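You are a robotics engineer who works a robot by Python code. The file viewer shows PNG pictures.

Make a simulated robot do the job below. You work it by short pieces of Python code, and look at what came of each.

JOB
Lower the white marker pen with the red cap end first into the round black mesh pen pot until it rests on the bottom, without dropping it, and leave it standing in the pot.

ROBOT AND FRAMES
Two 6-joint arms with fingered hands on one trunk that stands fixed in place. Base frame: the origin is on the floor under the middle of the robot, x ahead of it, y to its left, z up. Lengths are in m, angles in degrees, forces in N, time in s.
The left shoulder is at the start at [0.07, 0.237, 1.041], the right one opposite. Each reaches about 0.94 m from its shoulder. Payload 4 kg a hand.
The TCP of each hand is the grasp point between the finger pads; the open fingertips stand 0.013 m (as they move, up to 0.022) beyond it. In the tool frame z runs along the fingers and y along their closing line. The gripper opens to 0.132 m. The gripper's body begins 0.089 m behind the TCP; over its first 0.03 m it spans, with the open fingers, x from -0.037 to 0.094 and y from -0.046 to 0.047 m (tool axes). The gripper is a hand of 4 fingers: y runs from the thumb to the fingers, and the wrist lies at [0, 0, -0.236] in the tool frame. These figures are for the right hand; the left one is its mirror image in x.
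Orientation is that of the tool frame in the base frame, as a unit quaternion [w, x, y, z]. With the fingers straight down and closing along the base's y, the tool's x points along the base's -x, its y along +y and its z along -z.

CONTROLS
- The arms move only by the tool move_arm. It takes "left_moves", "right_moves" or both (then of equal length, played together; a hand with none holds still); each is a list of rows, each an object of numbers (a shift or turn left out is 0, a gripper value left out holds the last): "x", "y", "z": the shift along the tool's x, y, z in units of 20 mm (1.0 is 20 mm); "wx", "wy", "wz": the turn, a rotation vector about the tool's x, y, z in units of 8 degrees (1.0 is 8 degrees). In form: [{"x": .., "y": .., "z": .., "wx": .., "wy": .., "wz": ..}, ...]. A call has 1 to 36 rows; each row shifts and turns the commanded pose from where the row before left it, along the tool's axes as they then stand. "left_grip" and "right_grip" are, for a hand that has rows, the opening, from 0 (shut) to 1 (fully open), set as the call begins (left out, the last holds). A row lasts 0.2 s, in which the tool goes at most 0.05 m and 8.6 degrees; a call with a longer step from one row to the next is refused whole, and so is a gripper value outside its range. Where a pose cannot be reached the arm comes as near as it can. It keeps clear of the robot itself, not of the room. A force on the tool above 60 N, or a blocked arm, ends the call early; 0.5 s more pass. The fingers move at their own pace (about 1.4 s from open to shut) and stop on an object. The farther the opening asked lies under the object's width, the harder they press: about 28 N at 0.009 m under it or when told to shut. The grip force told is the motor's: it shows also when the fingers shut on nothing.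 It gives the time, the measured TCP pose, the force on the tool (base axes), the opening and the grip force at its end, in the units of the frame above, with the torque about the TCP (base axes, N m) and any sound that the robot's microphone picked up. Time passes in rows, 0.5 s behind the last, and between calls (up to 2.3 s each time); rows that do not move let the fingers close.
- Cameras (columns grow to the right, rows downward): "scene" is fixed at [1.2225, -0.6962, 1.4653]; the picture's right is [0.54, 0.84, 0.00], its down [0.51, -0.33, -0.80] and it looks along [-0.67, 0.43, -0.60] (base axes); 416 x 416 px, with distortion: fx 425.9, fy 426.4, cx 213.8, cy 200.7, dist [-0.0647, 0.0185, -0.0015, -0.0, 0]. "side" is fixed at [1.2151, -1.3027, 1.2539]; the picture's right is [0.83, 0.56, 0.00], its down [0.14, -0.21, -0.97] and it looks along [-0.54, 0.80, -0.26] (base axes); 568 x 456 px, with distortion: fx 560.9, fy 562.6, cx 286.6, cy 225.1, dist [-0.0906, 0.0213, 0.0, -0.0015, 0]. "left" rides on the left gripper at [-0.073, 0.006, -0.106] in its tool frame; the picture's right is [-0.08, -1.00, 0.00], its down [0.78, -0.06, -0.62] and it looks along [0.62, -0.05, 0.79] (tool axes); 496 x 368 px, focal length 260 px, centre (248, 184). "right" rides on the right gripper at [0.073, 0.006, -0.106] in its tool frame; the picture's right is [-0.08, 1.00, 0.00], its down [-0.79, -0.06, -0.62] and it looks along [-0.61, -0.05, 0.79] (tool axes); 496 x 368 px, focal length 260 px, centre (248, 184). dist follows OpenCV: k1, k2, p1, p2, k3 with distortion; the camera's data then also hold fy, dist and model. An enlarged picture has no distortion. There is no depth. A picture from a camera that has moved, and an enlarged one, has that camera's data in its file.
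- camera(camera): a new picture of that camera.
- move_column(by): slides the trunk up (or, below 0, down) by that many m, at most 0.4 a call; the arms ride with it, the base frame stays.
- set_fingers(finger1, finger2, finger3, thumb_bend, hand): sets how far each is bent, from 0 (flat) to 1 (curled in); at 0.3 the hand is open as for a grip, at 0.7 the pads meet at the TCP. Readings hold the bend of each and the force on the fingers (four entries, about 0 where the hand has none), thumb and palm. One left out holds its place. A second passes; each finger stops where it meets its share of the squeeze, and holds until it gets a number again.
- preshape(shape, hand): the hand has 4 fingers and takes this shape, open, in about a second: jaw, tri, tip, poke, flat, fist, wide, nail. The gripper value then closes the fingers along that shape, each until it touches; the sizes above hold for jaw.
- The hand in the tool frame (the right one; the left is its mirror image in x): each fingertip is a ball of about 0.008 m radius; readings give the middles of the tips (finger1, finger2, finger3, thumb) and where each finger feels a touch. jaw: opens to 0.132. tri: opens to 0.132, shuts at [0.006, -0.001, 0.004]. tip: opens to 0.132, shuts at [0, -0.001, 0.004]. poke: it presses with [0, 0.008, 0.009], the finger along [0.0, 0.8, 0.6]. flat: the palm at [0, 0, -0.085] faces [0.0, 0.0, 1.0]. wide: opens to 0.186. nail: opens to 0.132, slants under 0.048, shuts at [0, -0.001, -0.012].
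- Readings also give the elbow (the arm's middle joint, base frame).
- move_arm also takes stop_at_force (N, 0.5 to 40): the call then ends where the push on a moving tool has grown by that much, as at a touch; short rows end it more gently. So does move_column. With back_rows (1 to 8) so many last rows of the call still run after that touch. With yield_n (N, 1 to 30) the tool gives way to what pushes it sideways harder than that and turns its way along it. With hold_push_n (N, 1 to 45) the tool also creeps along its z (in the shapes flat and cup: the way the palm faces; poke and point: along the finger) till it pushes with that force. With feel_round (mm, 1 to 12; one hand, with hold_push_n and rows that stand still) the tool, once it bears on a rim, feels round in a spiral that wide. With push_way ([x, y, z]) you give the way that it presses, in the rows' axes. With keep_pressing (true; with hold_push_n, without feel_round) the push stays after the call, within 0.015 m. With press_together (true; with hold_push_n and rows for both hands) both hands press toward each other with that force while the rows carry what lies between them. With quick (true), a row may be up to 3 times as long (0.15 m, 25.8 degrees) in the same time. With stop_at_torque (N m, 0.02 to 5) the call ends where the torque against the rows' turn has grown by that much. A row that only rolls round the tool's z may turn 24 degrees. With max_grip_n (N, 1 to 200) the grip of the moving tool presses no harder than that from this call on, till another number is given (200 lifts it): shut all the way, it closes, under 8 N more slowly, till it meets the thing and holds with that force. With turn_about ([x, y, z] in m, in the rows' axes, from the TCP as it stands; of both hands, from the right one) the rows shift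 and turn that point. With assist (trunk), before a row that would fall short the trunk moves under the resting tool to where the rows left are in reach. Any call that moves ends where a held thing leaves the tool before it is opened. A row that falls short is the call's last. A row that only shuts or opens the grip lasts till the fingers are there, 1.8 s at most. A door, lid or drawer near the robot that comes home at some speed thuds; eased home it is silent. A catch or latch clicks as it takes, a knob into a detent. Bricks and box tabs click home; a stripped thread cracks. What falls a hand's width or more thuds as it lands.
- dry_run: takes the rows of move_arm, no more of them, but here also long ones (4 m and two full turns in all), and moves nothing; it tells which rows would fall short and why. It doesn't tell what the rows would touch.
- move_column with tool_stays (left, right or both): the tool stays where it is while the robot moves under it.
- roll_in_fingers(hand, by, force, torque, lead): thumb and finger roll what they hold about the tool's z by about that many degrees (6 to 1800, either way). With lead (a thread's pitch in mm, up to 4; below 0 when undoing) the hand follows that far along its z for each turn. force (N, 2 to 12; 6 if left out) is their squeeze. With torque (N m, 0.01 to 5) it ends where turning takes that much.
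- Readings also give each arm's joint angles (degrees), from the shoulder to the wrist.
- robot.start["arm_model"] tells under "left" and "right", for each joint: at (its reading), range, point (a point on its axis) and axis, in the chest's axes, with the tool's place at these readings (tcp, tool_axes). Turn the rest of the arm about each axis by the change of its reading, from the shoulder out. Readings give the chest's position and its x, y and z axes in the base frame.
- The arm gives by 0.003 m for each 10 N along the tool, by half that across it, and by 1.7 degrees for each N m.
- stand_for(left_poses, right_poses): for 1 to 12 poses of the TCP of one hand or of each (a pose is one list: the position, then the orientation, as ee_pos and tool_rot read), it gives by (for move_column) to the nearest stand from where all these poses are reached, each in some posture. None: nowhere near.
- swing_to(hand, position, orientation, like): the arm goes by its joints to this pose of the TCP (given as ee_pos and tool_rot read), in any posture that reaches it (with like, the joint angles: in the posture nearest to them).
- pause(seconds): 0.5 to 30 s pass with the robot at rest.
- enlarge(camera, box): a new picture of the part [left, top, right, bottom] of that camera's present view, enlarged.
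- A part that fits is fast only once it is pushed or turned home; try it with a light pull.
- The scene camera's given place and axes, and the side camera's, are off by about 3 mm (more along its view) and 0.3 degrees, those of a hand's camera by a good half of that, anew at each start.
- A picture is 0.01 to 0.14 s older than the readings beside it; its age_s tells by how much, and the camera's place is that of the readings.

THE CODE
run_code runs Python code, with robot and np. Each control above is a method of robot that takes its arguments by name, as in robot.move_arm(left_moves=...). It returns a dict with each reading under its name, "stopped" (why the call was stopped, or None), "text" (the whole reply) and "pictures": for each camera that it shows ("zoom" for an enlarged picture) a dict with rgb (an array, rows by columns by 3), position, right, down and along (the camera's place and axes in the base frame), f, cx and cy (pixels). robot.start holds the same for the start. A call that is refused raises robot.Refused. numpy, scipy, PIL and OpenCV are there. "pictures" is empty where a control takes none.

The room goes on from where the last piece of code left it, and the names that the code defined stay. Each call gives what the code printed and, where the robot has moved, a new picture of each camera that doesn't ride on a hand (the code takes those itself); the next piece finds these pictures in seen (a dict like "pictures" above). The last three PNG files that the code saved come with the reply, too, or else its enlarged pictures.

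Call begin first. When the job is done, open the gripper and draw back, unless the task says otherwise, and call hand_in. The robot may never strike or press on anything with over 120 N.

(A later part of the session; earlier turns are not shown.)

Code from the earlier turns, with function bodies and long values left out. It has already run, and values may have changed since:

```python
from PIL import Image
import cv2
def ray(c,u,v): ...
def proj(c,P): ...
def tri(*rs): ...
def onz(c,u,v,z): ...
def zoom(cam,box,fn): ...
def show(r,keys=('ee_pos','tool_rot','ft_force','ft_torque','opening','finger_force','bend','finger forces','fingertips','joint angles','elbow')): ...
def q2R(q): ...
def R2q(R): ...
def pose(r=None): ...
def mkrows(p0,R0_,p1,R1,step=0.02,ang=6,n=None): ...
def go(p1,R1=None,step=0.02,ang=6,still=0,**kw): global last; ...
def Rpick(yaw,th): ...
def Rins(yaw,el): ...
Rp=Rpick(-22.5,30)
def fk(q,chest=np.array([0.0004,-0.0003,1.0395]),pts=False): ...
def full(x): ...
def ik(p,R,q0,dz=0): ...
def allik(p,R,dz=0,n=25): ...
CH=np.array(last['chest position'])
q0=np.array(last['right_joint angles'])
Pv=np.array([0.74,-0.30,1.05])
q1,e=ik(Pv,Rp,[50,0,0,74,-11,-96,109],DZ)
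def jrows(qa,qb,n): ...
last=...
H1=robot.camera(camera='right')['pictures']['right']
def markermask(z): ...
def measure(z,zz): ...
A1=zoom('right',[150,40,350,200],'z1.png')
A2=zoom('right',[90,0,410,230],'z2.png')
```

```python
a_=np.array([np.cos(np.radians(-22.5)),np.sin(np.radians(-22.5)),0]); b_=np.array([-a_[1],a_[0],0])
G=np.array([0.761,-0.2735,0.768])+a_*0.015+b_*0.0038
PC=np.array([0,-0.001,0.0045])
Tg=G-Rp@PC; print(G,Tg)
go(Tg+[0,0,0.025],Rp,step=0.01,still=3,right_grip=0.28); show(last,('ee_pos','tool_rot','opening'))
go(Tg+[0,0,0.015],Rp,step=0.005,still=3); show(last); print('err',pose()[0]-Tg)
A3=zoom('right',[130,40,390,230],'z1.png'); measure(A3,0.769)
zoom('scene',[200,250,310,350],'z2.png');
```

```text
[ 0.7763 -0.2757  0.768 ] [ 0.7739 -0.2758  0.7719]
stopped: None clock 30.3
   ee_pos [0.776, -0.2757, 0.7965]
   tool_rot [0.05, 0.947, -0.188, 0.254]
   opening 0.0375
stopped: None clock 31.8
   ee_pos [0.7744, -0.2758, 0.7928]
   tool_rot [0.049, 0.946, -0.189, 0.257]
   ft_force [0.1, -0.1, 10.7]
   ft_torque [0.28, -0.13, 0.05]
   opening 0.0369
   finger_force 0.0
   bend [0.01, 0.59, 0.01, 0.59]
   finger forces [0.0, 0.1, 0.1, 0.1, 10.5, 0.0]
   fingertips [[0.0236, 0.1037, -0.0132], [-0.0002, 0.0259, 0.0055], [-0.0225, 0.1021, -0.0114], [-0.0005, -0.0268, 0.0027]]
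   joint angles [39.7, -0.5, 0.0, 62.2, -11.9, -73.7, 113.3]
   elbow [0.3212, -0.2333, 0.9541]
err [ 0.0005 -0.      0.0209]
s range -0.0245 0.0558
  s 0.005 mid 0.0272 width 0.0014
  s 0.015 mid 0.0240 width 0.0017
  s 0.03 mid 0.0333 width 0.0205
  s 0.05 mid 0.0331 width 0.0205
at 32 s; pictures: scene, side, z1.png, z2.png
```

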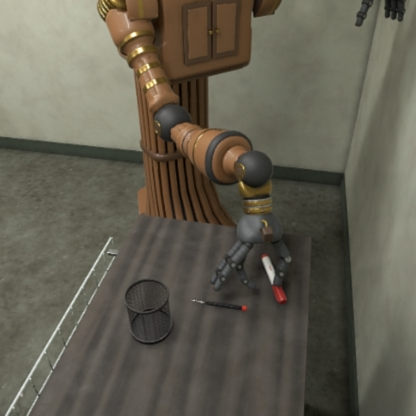

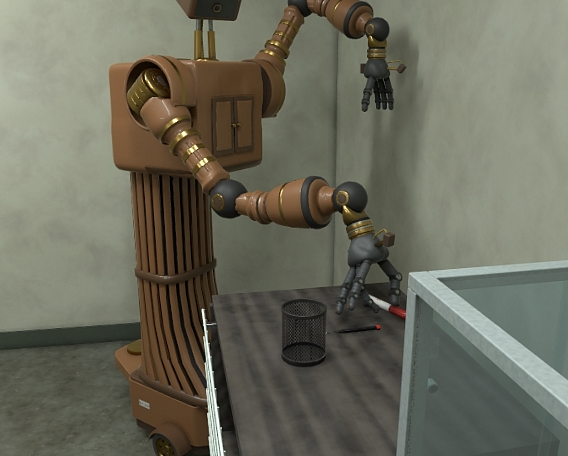

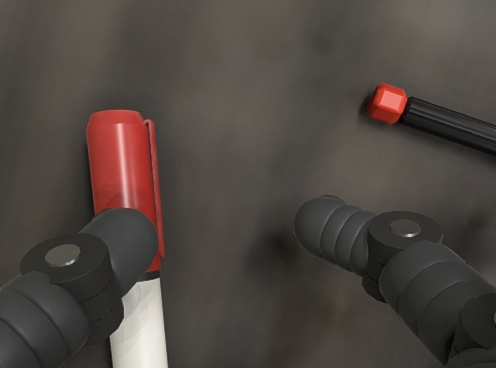

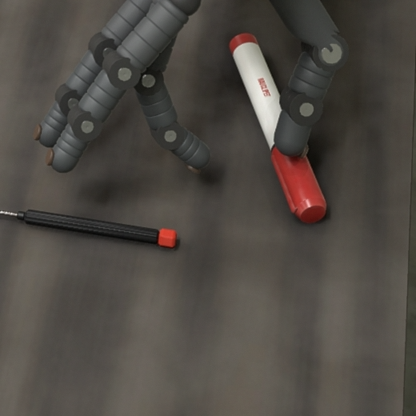

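```python
print(last['text'])
p,R=pose()
go(p+[0,0,0.012],Rp,step=0.004,still=1); show(last,('ee_pos','ft_force','finger forces'))
go(p+[0,0,0.09],Rp,step=0.015,still=2,right_grip=0.5); show(last,('ee_pos','ft_force','finger forces'))
A4=robot.camera(camera='right')['pictures']['right']; Image.fromarray(cv2.resize(A4['rgb'],None,fx=2,fy=2,interpolation=cv2.INTER_CUBIC)).save('z1.png')
zoom('scene',[110,220,320,370],'z2.png');
```

```text
clock: 31.8
left_ee_pos: [0.4331, 0.3719, 1.1634]
left_tool_rot: [0.001, 0.0, 1.0, -0.001]
left_ft_force: [-0.2, 0.1, 0.3]
left_mean force: [-0.28, 0.09, -0.12]
left_ft_torque: [-0.04, 0.03, 0.0]
left_opening: 0.1319
left_finger_force: 0.1
left_shape: jaw
left_bend: [0.3, 0.3, 0.3, 0.3]
left_finger forces: [0.0, 0.0, 0.0, 0.0, 0.0, 0.1]
left_fingertips: [[-0.0229, 0.0738, 0.0043], [0.0005, 0.0734, 0.0051], [0.0233, 0.0745, 0.0053], [0.0005, -0.0757, 0.0036]]
left_joint angles: [-2.6, 146.5, 0.0, 114.5, -36.6, 67.1, -75.6]
left_elbow: [0.1141, 0.4347, 1.5071]
right_ee_pos: [0.7744, -0.2758, 0.7928]
right_tool_rot: [0.049, 0.946, -0.189, 0.257]
right_ft_force: [0.1, -0.1, 10.7]
right_mean force: [0.05, -1.05, 8.61]
right_ft_torque: [0.28, -0.13, 0.05]
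right_opening: 0.0369
right_finger_force: 0.0
right_shape: tip
right_bend: [0.01, 0.59, 0.01, 0.59]
right_finger forces: [0.0, 0.1, 0.1, 0.1, 10.5, 0.0]
right_fingertips: [[0.0236, 0.1037, -0.0132], [-0.0002, 0.0259, 0.0055], [-0.0225, 0.1021, -0.0114], [-0.0005, -0.0268, 0.0027]]
right_touch: [-, -, -, [-0.0055, -0.0302, 0.0137]]
right_joint angles: [39.7, -0.5, 0.0, 62.2, -11.9, -73.7, 113.3]
right_elbow: [0.3212, -0.2333, 0.9541]
right joints allow a turn about the tool's z of: [50.0, -280.0]
trunk travel left (down, up): [-0.693, 0.247]
chest position: [-0.0009, 0.0008, 1.2127]
chest axes: [[1.0, -0.0002, 0.001], [0.0002, 1.0, -0.0005], [-0.001, 0.0005, 1.0]]
stopped: None clock 33.1
   ee_pos [0.772, -0.2767, 0.7977]
   ft_force [0.1, 0.4, -0.3]
   finger forces [0.0, 0.1, 0.0, 0.0, 0.0, 0.1]
stopped: None clock 35.0
   ee_pos [0.7754, -0.2744, 0.8821]
   ft_force [0.5, 0.2, 0.5]
   finger forces [0.1, 0.1, 0.0, 0.1, 0.0, 0.0]
at 35 s; pictures: scene, side, z1.png, z2.png
```

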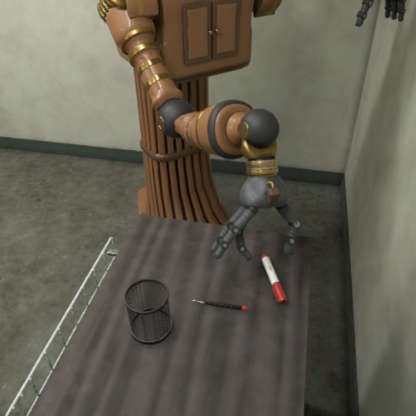

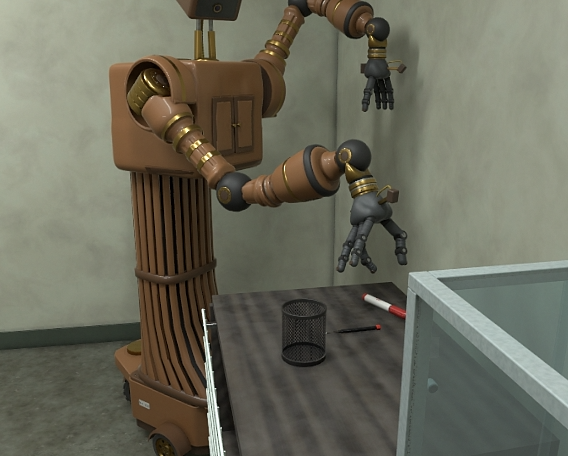

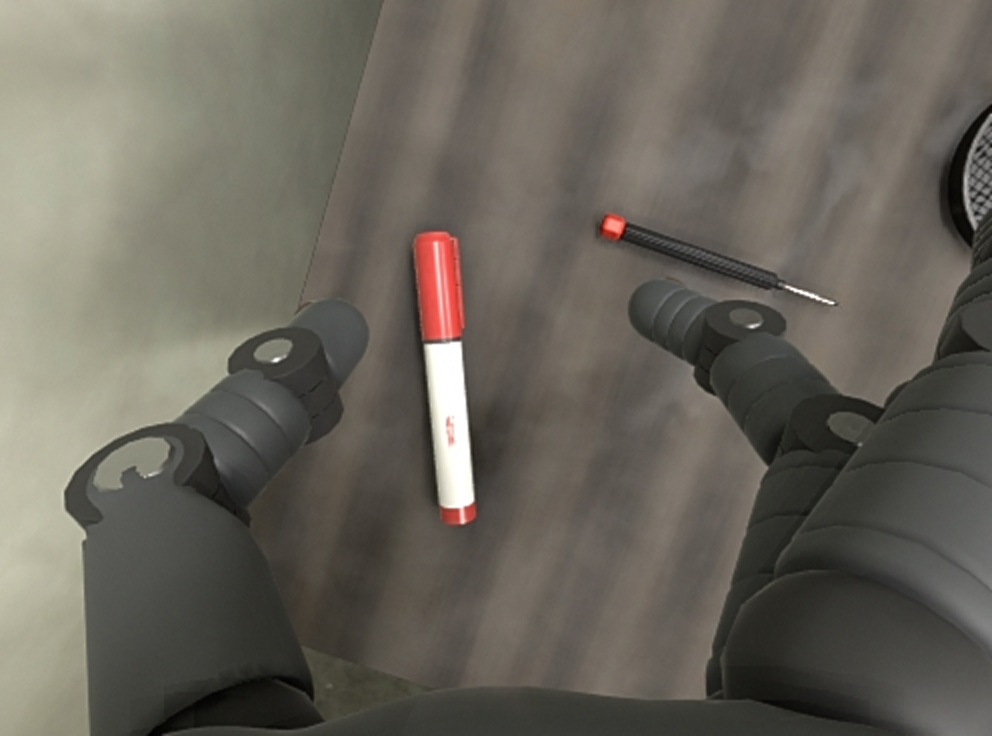

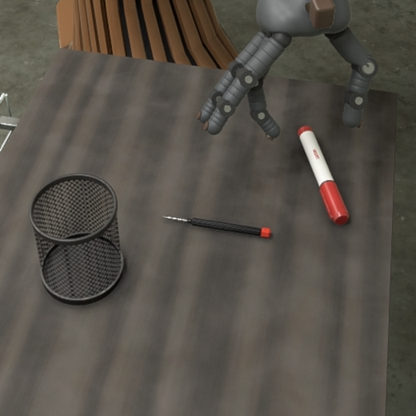

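```python
def fitmarker(z,zz=0.768):
    m=markermask(z); v,u=np.nonzero(m)
    d=z['along'][None]+((u-z['cx'])/z['f'])[:,None]*z['right'][None]+((v-z['cy'])/z['f'])[:,None]*z['down'][None]
    P=z['position']+d*((zz-z['position'][2])/d[:,2])[:,None]
    o=P.mean(0); s=(P-o)@a_; t=(P-o)@b_
    smin=s.min(); ss=[];tt=[]
    for s0 in np.arange(smin+0.014,smin+0.075,0.004):
        k=np.abs(s-s0)<0.001
        if k.any(): ss.append(s0);tt.append((t[k].min()+t[k].max())/2)
    c=np.polyfit(ss,tt,1)
    back=o+a_*smin+b_*np.polyval(c,smin); yaw=-22.5+np.degrees(np.arctan(c[0]))
    print('back',back,'yaw %.1f len %.4f'%(yaw,s.max()-smin)); return back,yaw
back,yaw=fitmarker(zoom('right',[150,100,310,280],'z1.png'))
def target(back,yaw):
    h=np.array([np.cos(np.radians(yaw)),np.sin(np.radians(yaw)),0]); R=Rpick(yaw,30)
    G=back+h*0.017; G[2]=0.768
    return G-R@PC,R
Tg,Rp=target(back,yaw); print(Tg)
p,R=pose()
print(robot.dry_run(right_moves=mkrows(p,R,Tg+[0,0,0.08],Rp,n=4)+mkrows(Tg+[0,0,0.08],Rp,Tg,Rp,n=4))['text'])
```

```text
back [ 0.694  -0.2093  0.768 ] yaw -21.5 len 0.1422
[ 0.7073 -0.2156  0.7719]
every row is in reach
right fingertips at the last pose, as now bent (base frame): [[0.682, -0.316, 0.795], [0.695, -0.254, 0.768], [0.646, -0.3, 0.771], [0.725, -0.177, 0.769]]
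at 35 s; pictures: scene, side, z1.png
```

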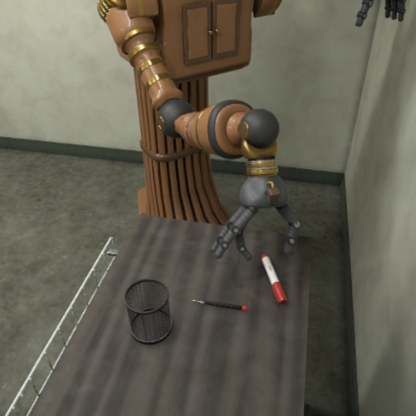

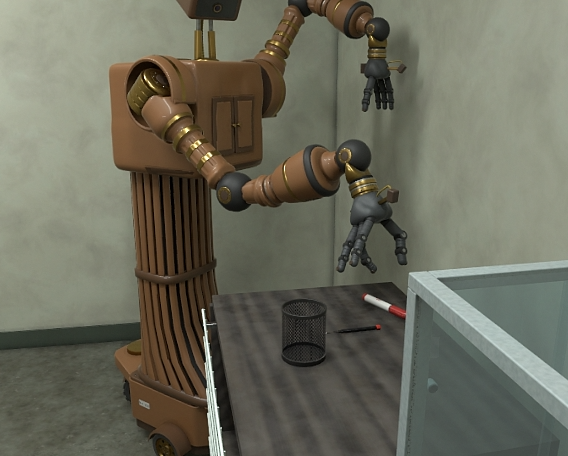

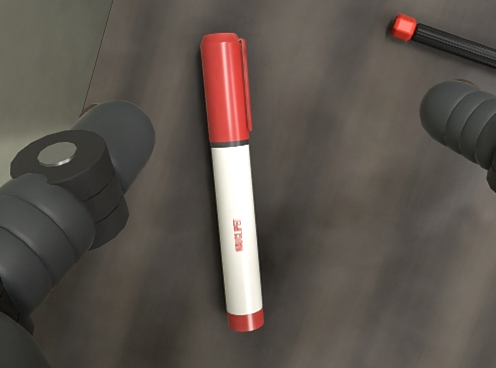

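```python
go(Tg+[0,0,0.08],Rp,step=0.015,still=2,right_grip=0.28)
back,yaw=fitmarker(zoom('right',[150,20,350,220],'z1.png'))
go(Tg+[0,0,0.032],Rp,step=0.01,still=3,stop_at_force=4); show(last,('ee_pos','tool_rot','opening','ft_force','joint angles'))
A5=zoom('right',[110,0,400,220],'z2.png'); back,yaw=fitmarker(A5)
print(target(back,yaw)[0])
```

```text
back [ 0.6971 -0.2103  0.768 ] yaw -21.9 len 0.1195
stopped: None clock 39.8
   ee_pos [0.7071, -0.2167, 0.8047]
   tool_rot [0.045, 0.95, -0.176, 0.253]
   opening 0.0367
   ft_force [-0.6, -0.3, 0.1]
   joint angles [28.6, -8.2, 0.0, 82.5, -18.5, -83.1, 110.8]
back [ 0.6961 -0.2104  0.768 ] yaw -21.8 len 0.1086
[ 0.7095 -0.2168  0.7719]
at 40 s; pictures: scene, side, z1.png, z2.png
```

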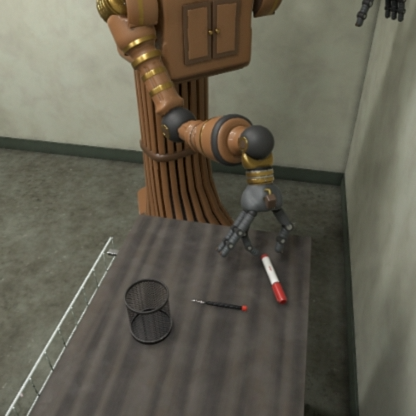

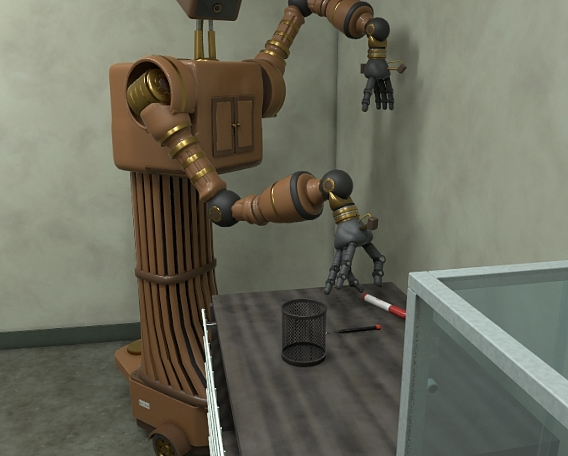

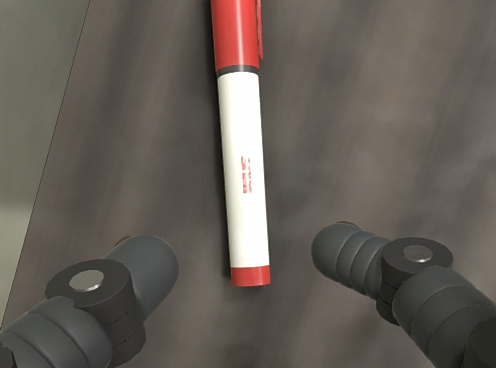

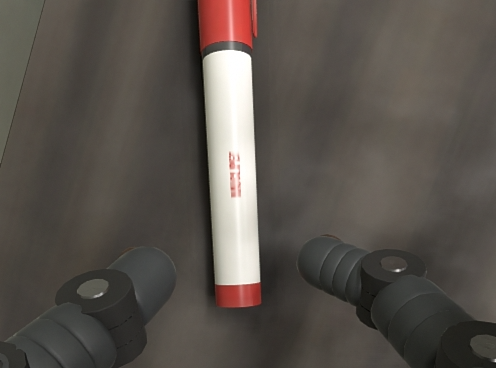

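```python
Tg,Rp=target(back,yaw)
go(Tg+[0,0,0.008],Rp,step=0.004,still=1,stop_at_force=3); show(last,('ee_pos','ft_force','finger forces'))
if not last['stopped']:
    go(Tg+[0,0,-0.003],Rp,step=0.001,stop_at_force=2)
show(last); print(last.get('right_touch'))
A6=zoom('right',[110,0,400,220],'z1.png'); fitmarker(A6)
zoom('scene',[215,225,305,315],'z2.png');zoom('side',[320,255,420,335],'z3.png');
```

```text
stopped: None clock 41.9
   ee_pos [0.7106, -0.2168, 0.7801]
   ft_force [-0.9, -0.3, -0.8]
   finger forces [0.0, 0.0, 0.0, 0.0, 0.0, 0.0]
stopped: stopped in row 9 (right hand): the force on the tool changed by as much as was asked; the commanded pose now lies on the row's line, as far along as the tool got clock 44.1
   ee_pos [0.7097, -0.2149, 0.7751]
   tool_rot [0.051, 0.948, -0.182, 0.255]
   ft_force [-0.1, -0.8, 1.9]
   ft_torque [0.09, -0.03, 0.03]
   opening 0.0355
   finger_force 0.1
   bend [0.01, 0.59, 0.02, 0.59]
   finger forces [0.0, 0.0, 0.1, 0.1, 2.5, 0.0]
   fingertips [[0.0235, 0.1019, -0.0109], [0.0, 0.026, 0.0052], [-0.0224, 0.1011, -0.0102], [0.0002, -0.0282, 0.004]]
   joint angles [27.9, -8.2, 0.0, 78.4, -19.6, -78.7, 113.0]
   elbow [0.2647, -0.1837, 0.9151]
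[None, None, None, [-0.0061, -0.0308, 0.0149]]
back [ 0.6967 -0.2114  0.768 ] yaw -21.7 len 0.0961
at 44 s; pictures: scene, side, z1.png, z2.png, z3.png
```

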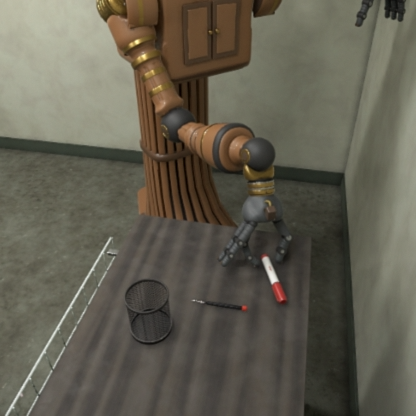

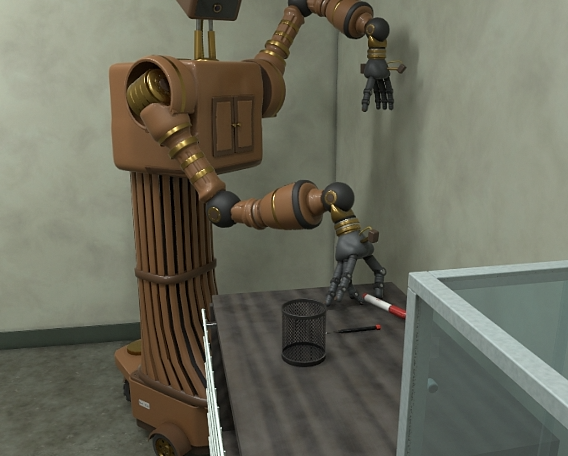

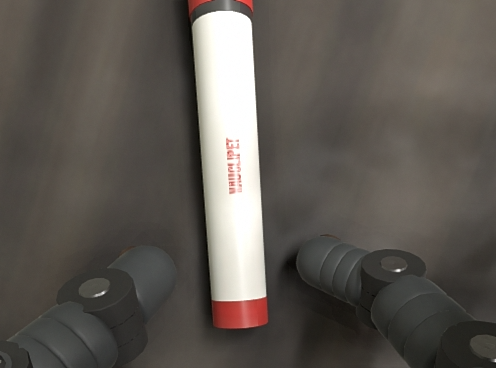

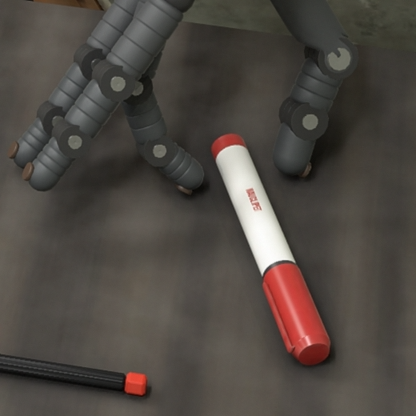

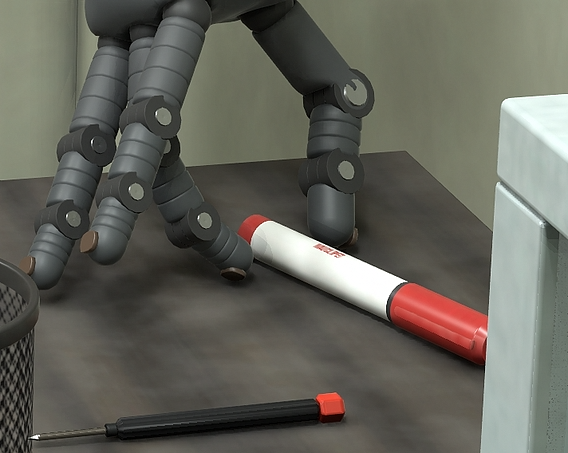

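```python
last=robot.move_arm(right_moves=[{}]*6,right_grip=0.0,max_grip_n=6); show(last); print(last.get('right_touch'))
last=robot.move_arm(right_moves=[{}]*5,right_grip=0.0,max_grip_n=14); show(last); print(last.get('right_touch'))
A7=zoom('right',[110,0,400,220],'z1.png'); fitmarker(A7)
zoom('scene',[215,225,305,315],'z2.png');zoom('side',[320,255,420,335],'z3.png');
```

```text
stopped: None clock 46.8
   ee_pos [0.7099, -0.216, 0.7756]
   tool_rot [0.053, 0.948, -0.183, 0.254]
   ft_force [-0.2, 0.0, 1.9]
   ft_torque [-0.12, 0.08, -0.01]
   opening 0.0118
   finger_force 6.4
   bend [0.13, 0.67, 0.15, 0.66]
   finger forces [0.0, 4.1, 1.5, 0.0, 4.7, 0.0]
   fingertips [[0.0235, 0.092, -0.0032], [-0.0004, 0.0139, 0.0051], [-0.0227, 0.0899, -0.0028], [-0.0004, -0.0162, 0.0042]]
   joint angles [28.0, -8.3, 0.0, 78.4, -19.8, -78.9, 112.9]
   elbow [0.2647, -0.1837, 0.9151]
[None, [-0.0016, 0.0082, 0.0073], [-0.0262, 0.0883, 0.0037], [-0.0023, -0.009, 0.007]]
stopped: None clock 48.0
   ee_pos [0.7098, -0.2161, 0.7759]
   tool_rot [0.056, 0.949, -0.181, 0.254]
   ft_force [-0.6, -1.2, 3.1]
   ft_torque [-0.22, 0.17, 0.01]
   opening 0.0115
   finger_force 13.8
   bend [0.26, 0.67, 0.18, 0.67]
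   finger forces [0.1, 11.8, 2.9, 0.1, 11.6, 0.0]
   fingertips [[0.0235, 0.0776, 0.0036], [-0.0005, 0.0135, 0.0057], [-0.0223, 0.0852, -0.0008], [-0.0009, -0.014, 0.0026]]
   joint angles [28.1, -8.4, 0.0, 78.3, -20.1, -79.0, 112.8]
   elbow [0.2632, -0.1826, 0.9119]
[None, [-0.001, 0.008, 0.0059], [-0.026, 0.0863, 0.0049], [-0.0015, -0.0081, 0.0052]]
back [ 0.6948 -0.211   0.768 ] yaw -20.9 len 0.0975
at 48 s; pictures: scene, side, z1.png, z2.png, z3.png
```

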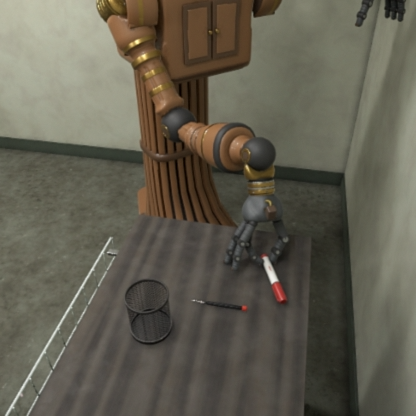

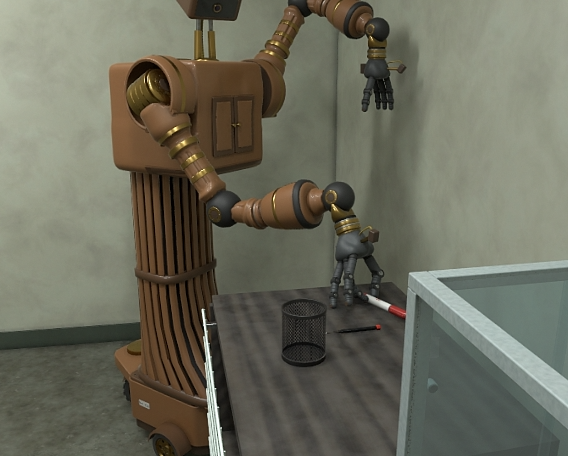

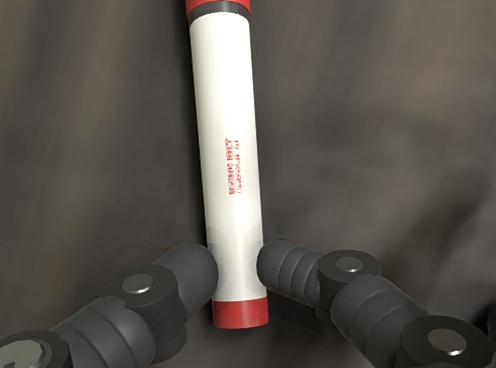

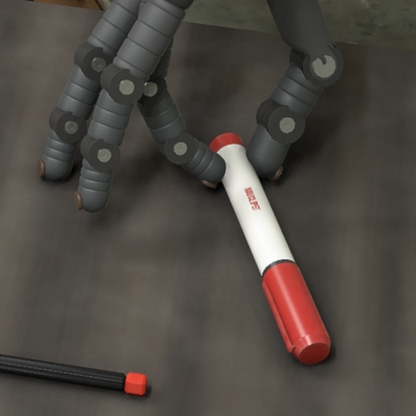

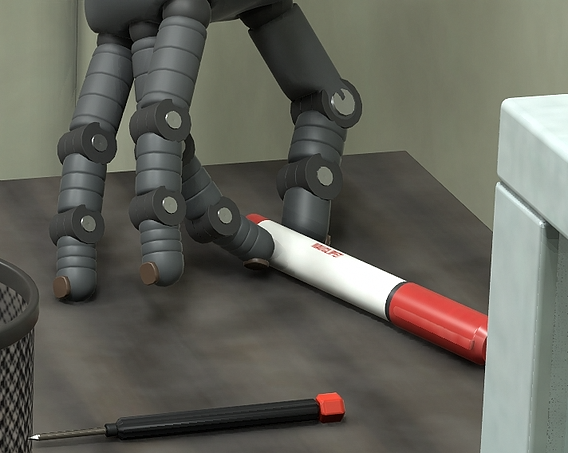

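```python
p,R=pose()
go(p+[0,0,0.02],Rp,step=0.003,still=3); show(last); print(last.get('right_touch'))
A8=zoom('right',[110,0,400,220],'z1.png')
zoom('scene',[215,225,305,315],'z2.png');zoom('side',[320,255,420,335],'z3.png');
```

```text
stopped: None clock 50.1
   ee_pos [0.7094, -0.2155, 0.7946]
   tool_rot [0.043, 0.949, -0.184, 0.254]
   ft_force [-0.1, -1.0, 0.4]
   ft_torque [0.01, 0.03, 0.01]
   opening 0.0109
   finger_force 6.1
   bend [0.27, 0.67, 0.26, 0.67]
   finger forces [0.0, 5.4, 0.0, 0.0, 5.2, 0.0]
   fingertips [[0.0234, 0.0767, 0.0045], [-0.0005, 0.0135, 0.0057], [-0.0223, 0.0785, 0.0042], [-0.0001, -0.0148, 0.0042]]
   joint angles [28.6, -8.2, 0.0, 80.9, -18.5, -81.6, 112.3]
   elbow [0.2668, -0.1887, 0.9153]
[None, [-0.0012, 0.0082, 0.0073], None, [-0.001, -0.0076, 0.0058]]
at 50 s; pictures: scene, side, z1.png, z2.png, z3.png
```

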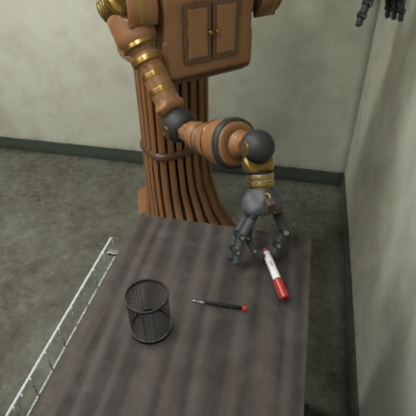

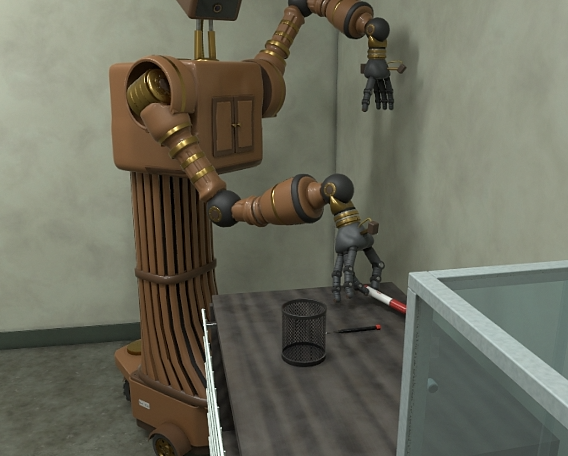

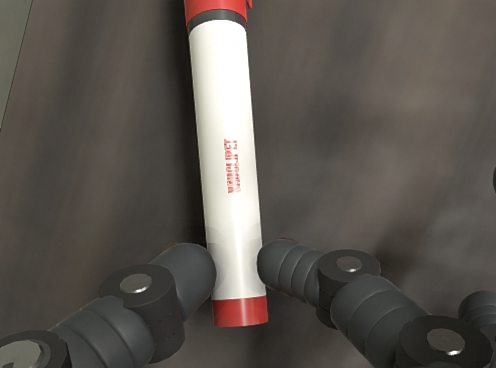

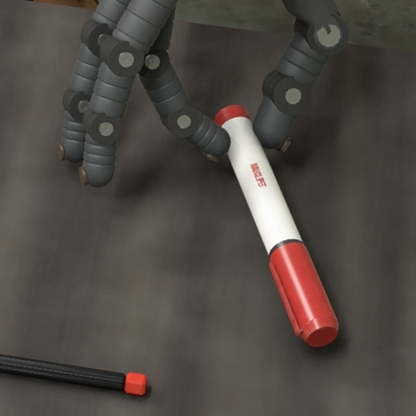

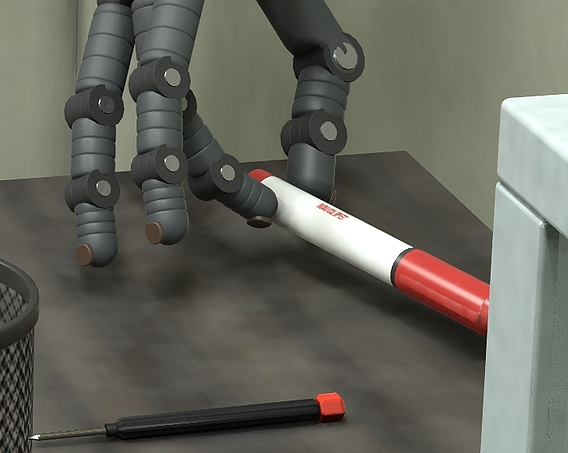

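```python
print(last['text'])
last=robot.move_arm(right_moves=[{}]*8,right_grip=0.0,max_grip_n=14); show(last,('ee_pos','opening','finger_force','finger forces','fingertips','touch'))
A9=zoom('right',[110,0,400,220],'z1.png')
last=robot.pause(seconds=2); show(last,('ee_pos','opening','finger_force','finger forces','fingertips','touch'))
A10=zoom('right',[110,0,400,220],'z2.png');zoom('side',[320,255,420,335],'z3.png');
```

```text
clock: 50.1
left_ee_pos: [0.4342, 0.3722, 1.1625]
left_tool_rot: [0.001, 0.0, 1.0, -0.001]
left_ft_force: [0.2, 0.0, 0.2]
left_mean force: [-0.08, -0.22, 0.51]
left_ft_torque: [0.01, -0.02, -0.03]
left_opening: 0.1319
left_finger_force: 0.0
left_shape: jaw
left_bend: [0.3, 0.3, 0.3, 0.3]
left_finger forces: [0.1, 0.0, 0.0, 0.0, 0.1, 0.1]
left_fingertips: [[-0.0229, 0.0738, 0.0043], [0.0005, 0.0734, 0.0051], [0.0233, 0.0745, 0.0053], [0.0005, -0.0757, 0.0036]]
left_joint angles: [-2.5, 146.5, 0.0, 114.6, -36.6, 67.1, -75.6]
left_elbow: [0.1137, 0.4369, 1.5082]
right_ee_pos: [0.7094, -0.2155, 0.7946]
right_tool_rot: [0.043, 0.949, -0.184, 0.254]
right_ft_force: [-0.1, -1.0, 0.4]
right_mean force: [0.14, 0.06, -0.4]
right_ft_torque: [0.01, 0.03, 0.01]
right_opening: 0.0109
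right_finger_force: 6.1
right_shape: tip
right_bend: [0.27, 0.67, 0.26, 0.67]
right_finger forces: [0.0, 5.4, 0.0, 0.0, 5.2, 0.0]
right_fingertips: [[0.0234, 0.0767, 0.0045], [-0.0005, 0.0135, 0.0057], [-0.0223, 0.0785, 0.0042], [-0.0001, -0.0148, 0.0042]]
right_touch: [-, [-0.0012, 0.0082, 0.0073], -, [-0.001, -0.0076, 0.0058]]
right_joint angles: [28.6, -8.2, 0.0, 80.9, -18.5, -81.6, 112.3]
right_elbow: [0.2668, -0.1887, 0.9153]
right joints allow a turn about the tool's z of: [60.0, -280.0]
trunk travel left (down, up): [-0.694, 0.246]
chest position: [0.0003, 0.0008, 1.2111]
chest axes: [[1.0, 0.0001, -0.0003], [-0.0001, 1.0, -0.0002], [0.0003, 0.0002, 1.0]]
stopped: None clock 51.8
   ee_pos [0.7098, -0.2172, 0.7948]
   opening 0.0109
   finger_force 6.6
   finger forces [0.0, 5.3, 0.0, 0.0, 5.2, 0.0]
   fingertips [[0.0234, 0.0767, 0.0045], [-0.0005, 0.0135, 0.0057], [-0.0223, 0.0785, 0.0042], [-0.0001, -0.0148, 0.0042]]
   touch [None, [-0.0008, 0.0082, 0.0069], None, [-0.0007, -0.0082, 0.0057]]
stopped: None clock 53.8
   ee_pos [0.7098, -0.2171, 0.7948]
   opening 0.0109
   finger_force 6.7
   finger forces [0.0, 5.3, 0.0, 0.0, 5.2, 0.0]
   fingertips [[0.0234, 0.0767, 0.0045], [-0.0005, 0.0135, 0.0057], [-0.0223, 0.0785, 0.0042], [-0.0001, -0.0148, 0.0042]]
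   touch [None, [-0.0006, 0.0085, 0.0071], None, [-0.0003, -0.0083, 0.0059]]
at 54 s; pictures: scene, side, z1.png, z2.png, z3.png
```

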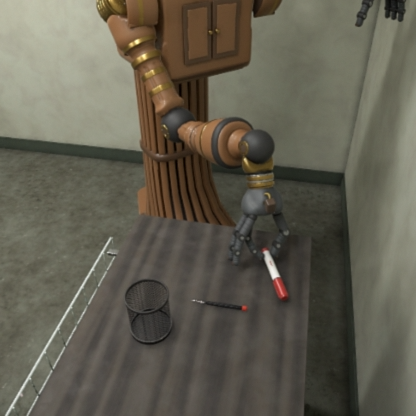

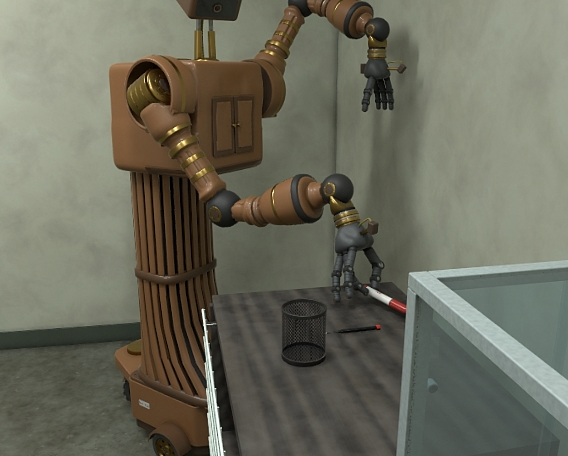

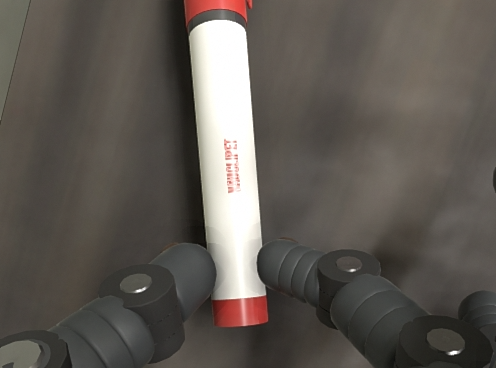

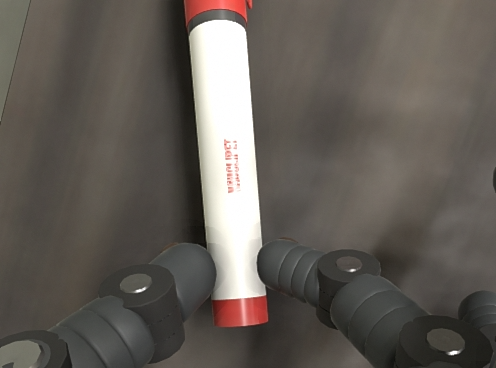

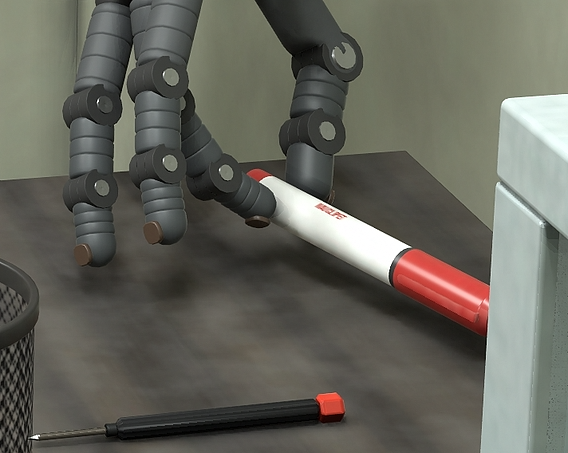

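```python
p,R=pose()
go([0.70,-0.25,0.93],Rp,step=0.01,still=2); show(last,('ee_pos','opening','finger forces','joint angles'))
A11=zoom('right',[110,0,400,220],'z1.png')
CH=np.array(last['chest position']); DZ=CH[2]-1.0395
qa=np.array(last['right_joint angles'])
Ri=Rins(-23,33); Pi=np.array([0.71,-0.47,1.04])
qb,e=ik(Pi,Ri,[31,36,0,97,13,-71,-67],DZ); print(qb.round(1),e)
am=np.array([np.cos(np.radians(33)),0,np.sin(np.radians(33))])
for s in np.linspace(0,1,9):
    p,R,P=fk(qa+(qb-qa)*s,CH,True); print(round(s,2),p.round(2),'cap',(p+R@(PC+am*0.123)).round(2),'elbow',P[3].round(2))
rows=jrows(qa,qb,36)
print(robot.dry_run(right_moves=rows)['text'])
```

```text
stopped: None clock 57.2
   ee_pos [0.6986, -0.2493, 0.9294]
   opening 0.0108
   finger forces [0.0, 5.2, 0.0, 0.1, 5.2, 0.0]
   joint angles [35.8, -5.0, 0.0, 93.8, -15.9, -100.9, 106.7]
[ 30.8  29.9   0.  102.9   8.5 -80.2 -66.6] 2.1737100731405765e-09
0.0 [ 0.7  -0.25  0.93] cap [ 0.81 -0.29  0.92] elbow [ 0.3  -0.2   0.94]
0.12 [ 0.7  -0.28  0.94] cap [ 0.83 -0.29  0.93] elbow [ 0.3  -0.23  0.94]
0.25 [ 0.71 -0.31  0.94] cap [ 0.83 -0.29  0.93] elbow [ 0.3  -0.26  0.93]
0.38 [ 0.71 -0.34  0.96] cap [ 0.82 -0.29  0.93] elbow [ 0.29 -0.29  0.93]
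0.5 [ 0.71 -0.37  0.97] cap [ 0.8  -0.3   0.92] elbow [ 0.29 -0.31  0.94]
0.62 [ 0.72 -0.4   0.98] cap [ 0.78 -0.32  0.91] elbow [ 0.28 -0.34  0.94]
0.75 [ 0.71 -0.43  1.  ] cap [ 0.75 -0.36  0.9 ] elbow [ 0.27 -0.37  0.94]
0.88 [ 0.71 -0.45  1.02] cap [ 0.73 -0.41  0.9 ] elbow [ 0.27 -0.39  0.95]
1.0 [ 0.71 -0.47  1.04] cap [ 0.71 -0.47  0.91] elbow [ 0.26 -0.41  0.96]
every row is in reach
right fingertips at the last pose, as now bent (base frame): [[0.732, -0.395, 1.019], [0.719, -0.459, 1.038], [0.756, -0.404, 1.058], [0.707, -0.484, 1.039]]
at 57 s; pictures: scene, side, z1.png
```

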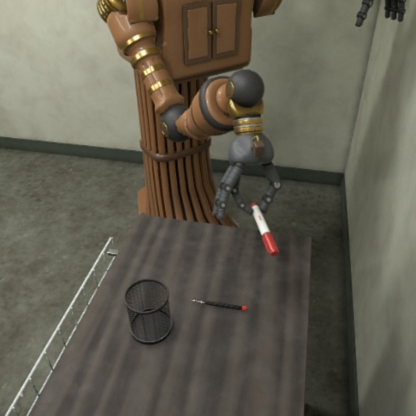

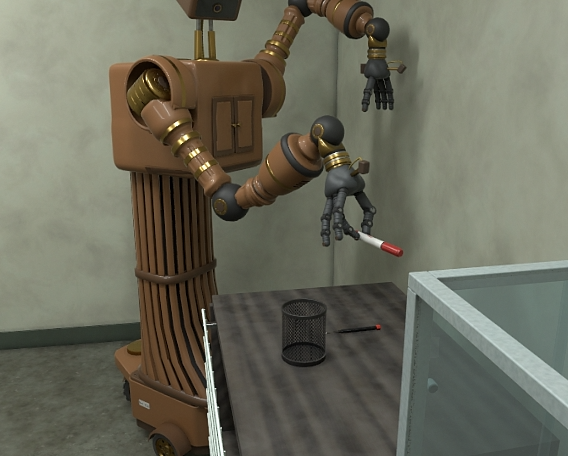

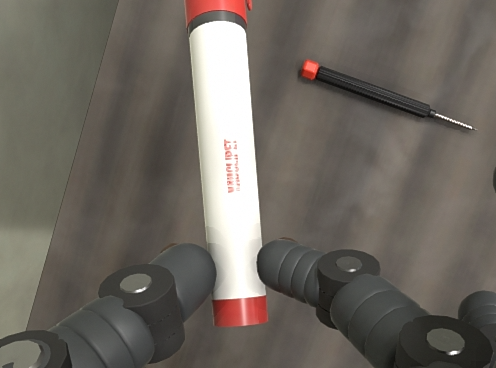

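```python
qm=(qa+qb)/2
last=robot.move_arm(right_moves=jrows(qa,qm,26)); show(last,('ee_pos','opening','finger forces','joint angles'))
if not last['stopped'] and last['right_finger forces'][1]>2:
    last=robot.move_arm(right_moves=jrows(qm,qb,26)+[{}]*2)
show(last)
A12=zoom('right',[110,0,400,220],'z1.png')
B1=zoom('scene',[90,150,290,350],'z2.png');B2=zoom('side',[220,170,420,380],'z3.png')
```

```text
stopped: None clock 63.0
   ee_pos [0.7142, -0.375, 0.9715]
   opening 0.0112
   finger forces [0.0, 5.4, 0.1, 0.0, 5.7, 0.0]
   joint angles [33.5, 12.4, 0.0, 98.3, -3.8, -90.9, 20.2]
stopped: None clock 68.6
   ee_pos [0.7104, -0.4697, 1.0407]
   tool_rot [0.467, 0.176, 0.861, -0.095]
   ft_force [-0.9, 0.0, -0.2]
   ft_torque [0.04, 0.02, 0.02]
   opening 0.0113
   finger_force 6.3
   bend [0.27, 0.67, 0.27, 0.67]
   finger forces [0.0, 5.5, 0.1, 0.1, 5.5, 0.0]
   fingertips [[0.0234, 0.0767, 0.0045], [-0.0005, 0.0135, 0.0057], [-0.023, 0.0763, 0.0037], [0.0, -0.0157, 0.0044]]
   joint angles [30.9, 29.8, 0.0, 103.0, 8.3, -80.4, -66.6]
   elbow [0.2579, -0.414, 0.9606]
at 69 s; pictures: scene, side, z1.png, z2.png, z3.png
```

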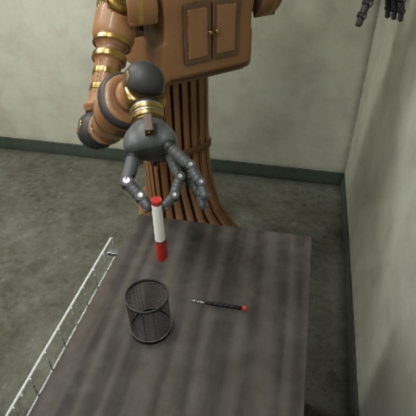

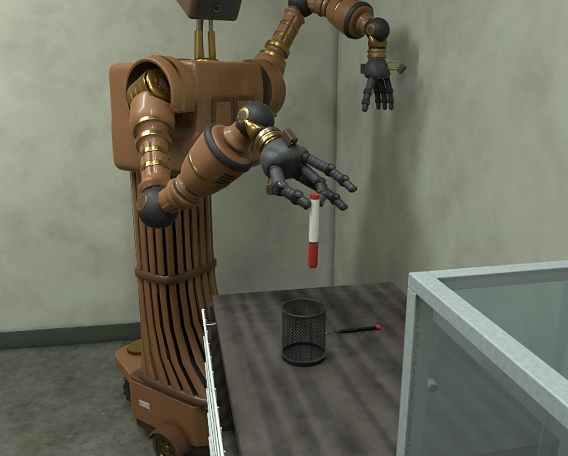

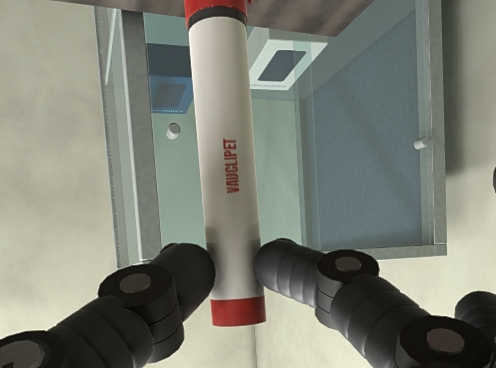

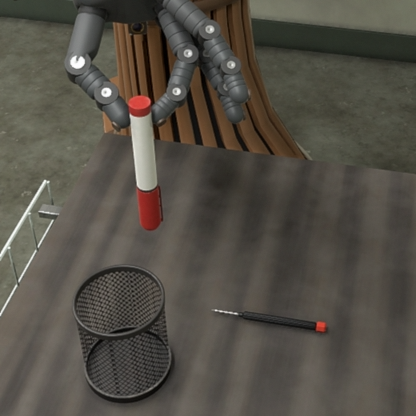

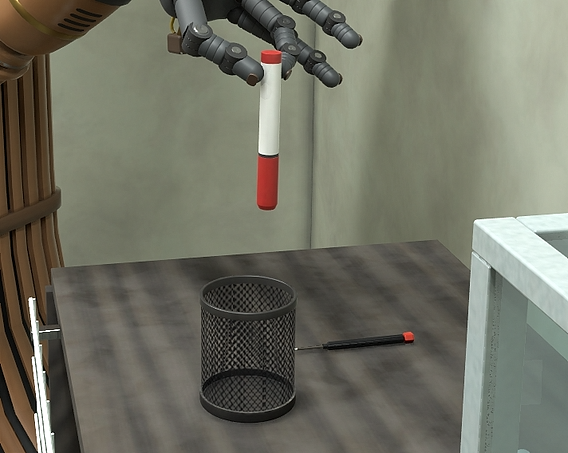

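```python
top,e1=tri(ray(B1,139.5,102),ray(B2,272,54)); bot,e2=tri(ray(B1,150.5,223),ray(B2,267,206))
p,R=pose()
print('top',top,e1,'bot',bot,e2,'len',np.linalg.norm(top-bot),'axis',(bot-top)/np.linalg.norm(top-bot))
print('in tool',R.T@(top-p),R.T@(bot-p), 'pinch',p+R@np.array([0,0,0.006]))
def draw(z,c,r,h0,h1,k=2):
    im=cv2.resize(z['rgb'],None,fx=k,fy=k,interpolation=cv2.INTER_CUBIC)
    for h in (h0,h1):
        for t in np.linspace(0,2*np.pi,40):
            u=(proj(z,[c[0]+r*np.cos(t),c[1]+r*np.sin(t),h]))*k
            cv2.circle(im,(int(round(u[0])),int(round(u[1]))),1,(0,255,0),-1)
    return im
C1=robot.enlarge(camera='scene',box=[112,274,186,348])['pictures']['zoom']
C2=robot.enlarge(camera='side',box=[258,292,352,372])['pictures']['zoom']
pot=np.array([0.7255,-0.5202])
Image.fromarray(draw(C1,pot,0.04,0.759,0.856)).save('z1.png');Image.fromarray(draw(C2,pot,0.04,0.759,0.856)).save('z2.png')
```

```text
top [ 0.7175 -0.4768  1.0532] [0.002182535349589134, 0.002182535349589184] bot [ 0.7157 -0.4778  0.9211] [0.0013581247422588482, 0.001358124742258972] len 0.13204756678765578 axis [-0.0134 -0.0073 -0.9999]
in tool [-0.0155 -0.0038  0.001 ] [ 0.0958 -0.0055  0.072 ] pinch [ 0.715  -0.4717  1.0374]
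at 69 s; pictures: z1.png, z2.png
```

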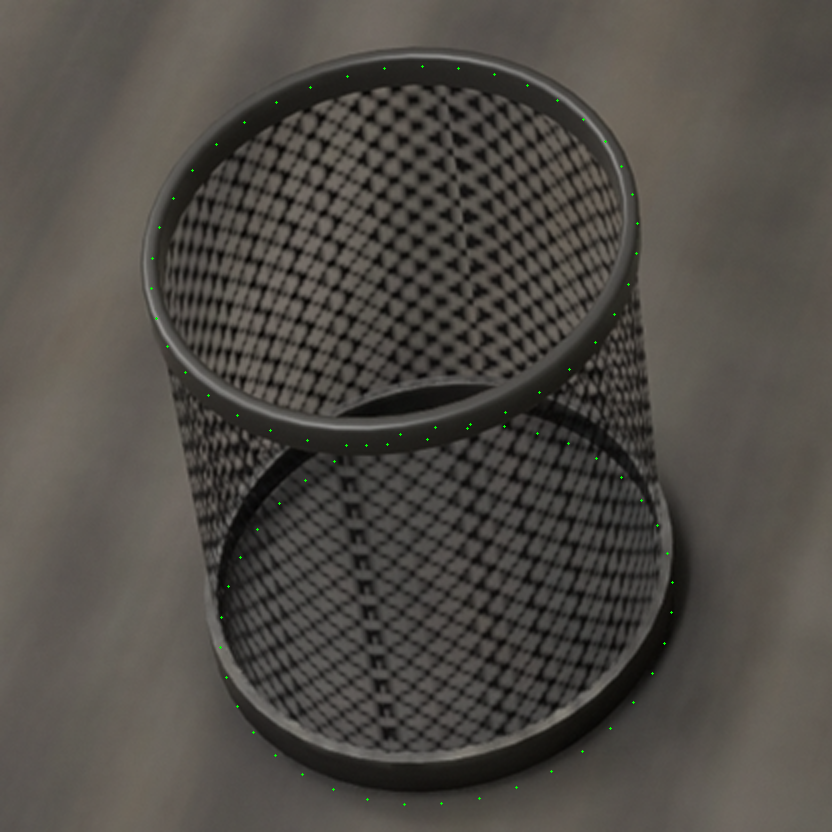

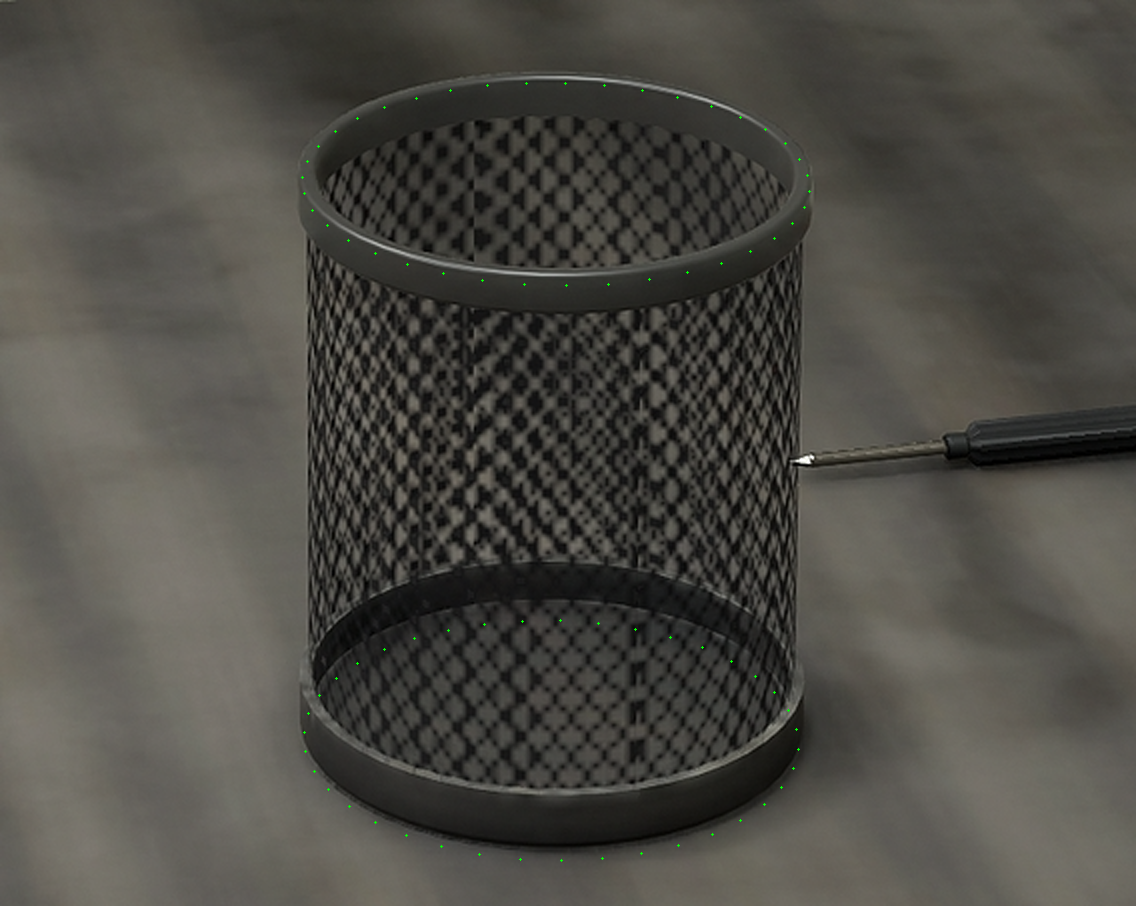

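```python
p,Ri=pose(); Ri=Rins(-23,33)
Pc=p+np.array([0.0098,-0.0424,0]); 
go(Pc,Ri,step=0.008); go(Pc+[0,0,-0.04],Ri,step=0.008,still=3); show(last,('ee_pos','tool_rot','opening','finger forces','ft_force'))
def overlay(fn,pts=()):
    out=[];zs=[]
    for cam,box in (('scene',[85,215,215,355]),('side',[225,210,385,375])):
        z=robot.enlarge(camera=cam,box=box)['pictures']['zoom']; zs.append(z)
        im=draw(z,pot,0.04,0.762,0.858,k=1)
        for h in np.arange(0.762,0.96,0.008):
            u=proj(z,[pot[0],pot[1],h]); cv2.circle(im,(int(round(u[0])),int(round(u[1]))),1,(0,255,255),-1)
        o=np.zeros((460,im.shape[1],3),np.uint8); o[:im.shape[0]]=im; out.append(o)
    Image.fromarray(np.hstack(out)).save(fn); return zs
overlay('z1.png');
```

```text
stopped: None clock 71.9
   ee_pos [0.7196, -0.5144, 1.0014]
   tool_rot [0.468, 0.173, 0.862, -0.094]
   opening 0.0113
   finger forces [0.1, 5.6, 0.0, 0.0, 5.5, 0.0]
   ft_force [0.3, -0.4, -0.3]
at 72 s; pictures: scene, side, z1.png
```

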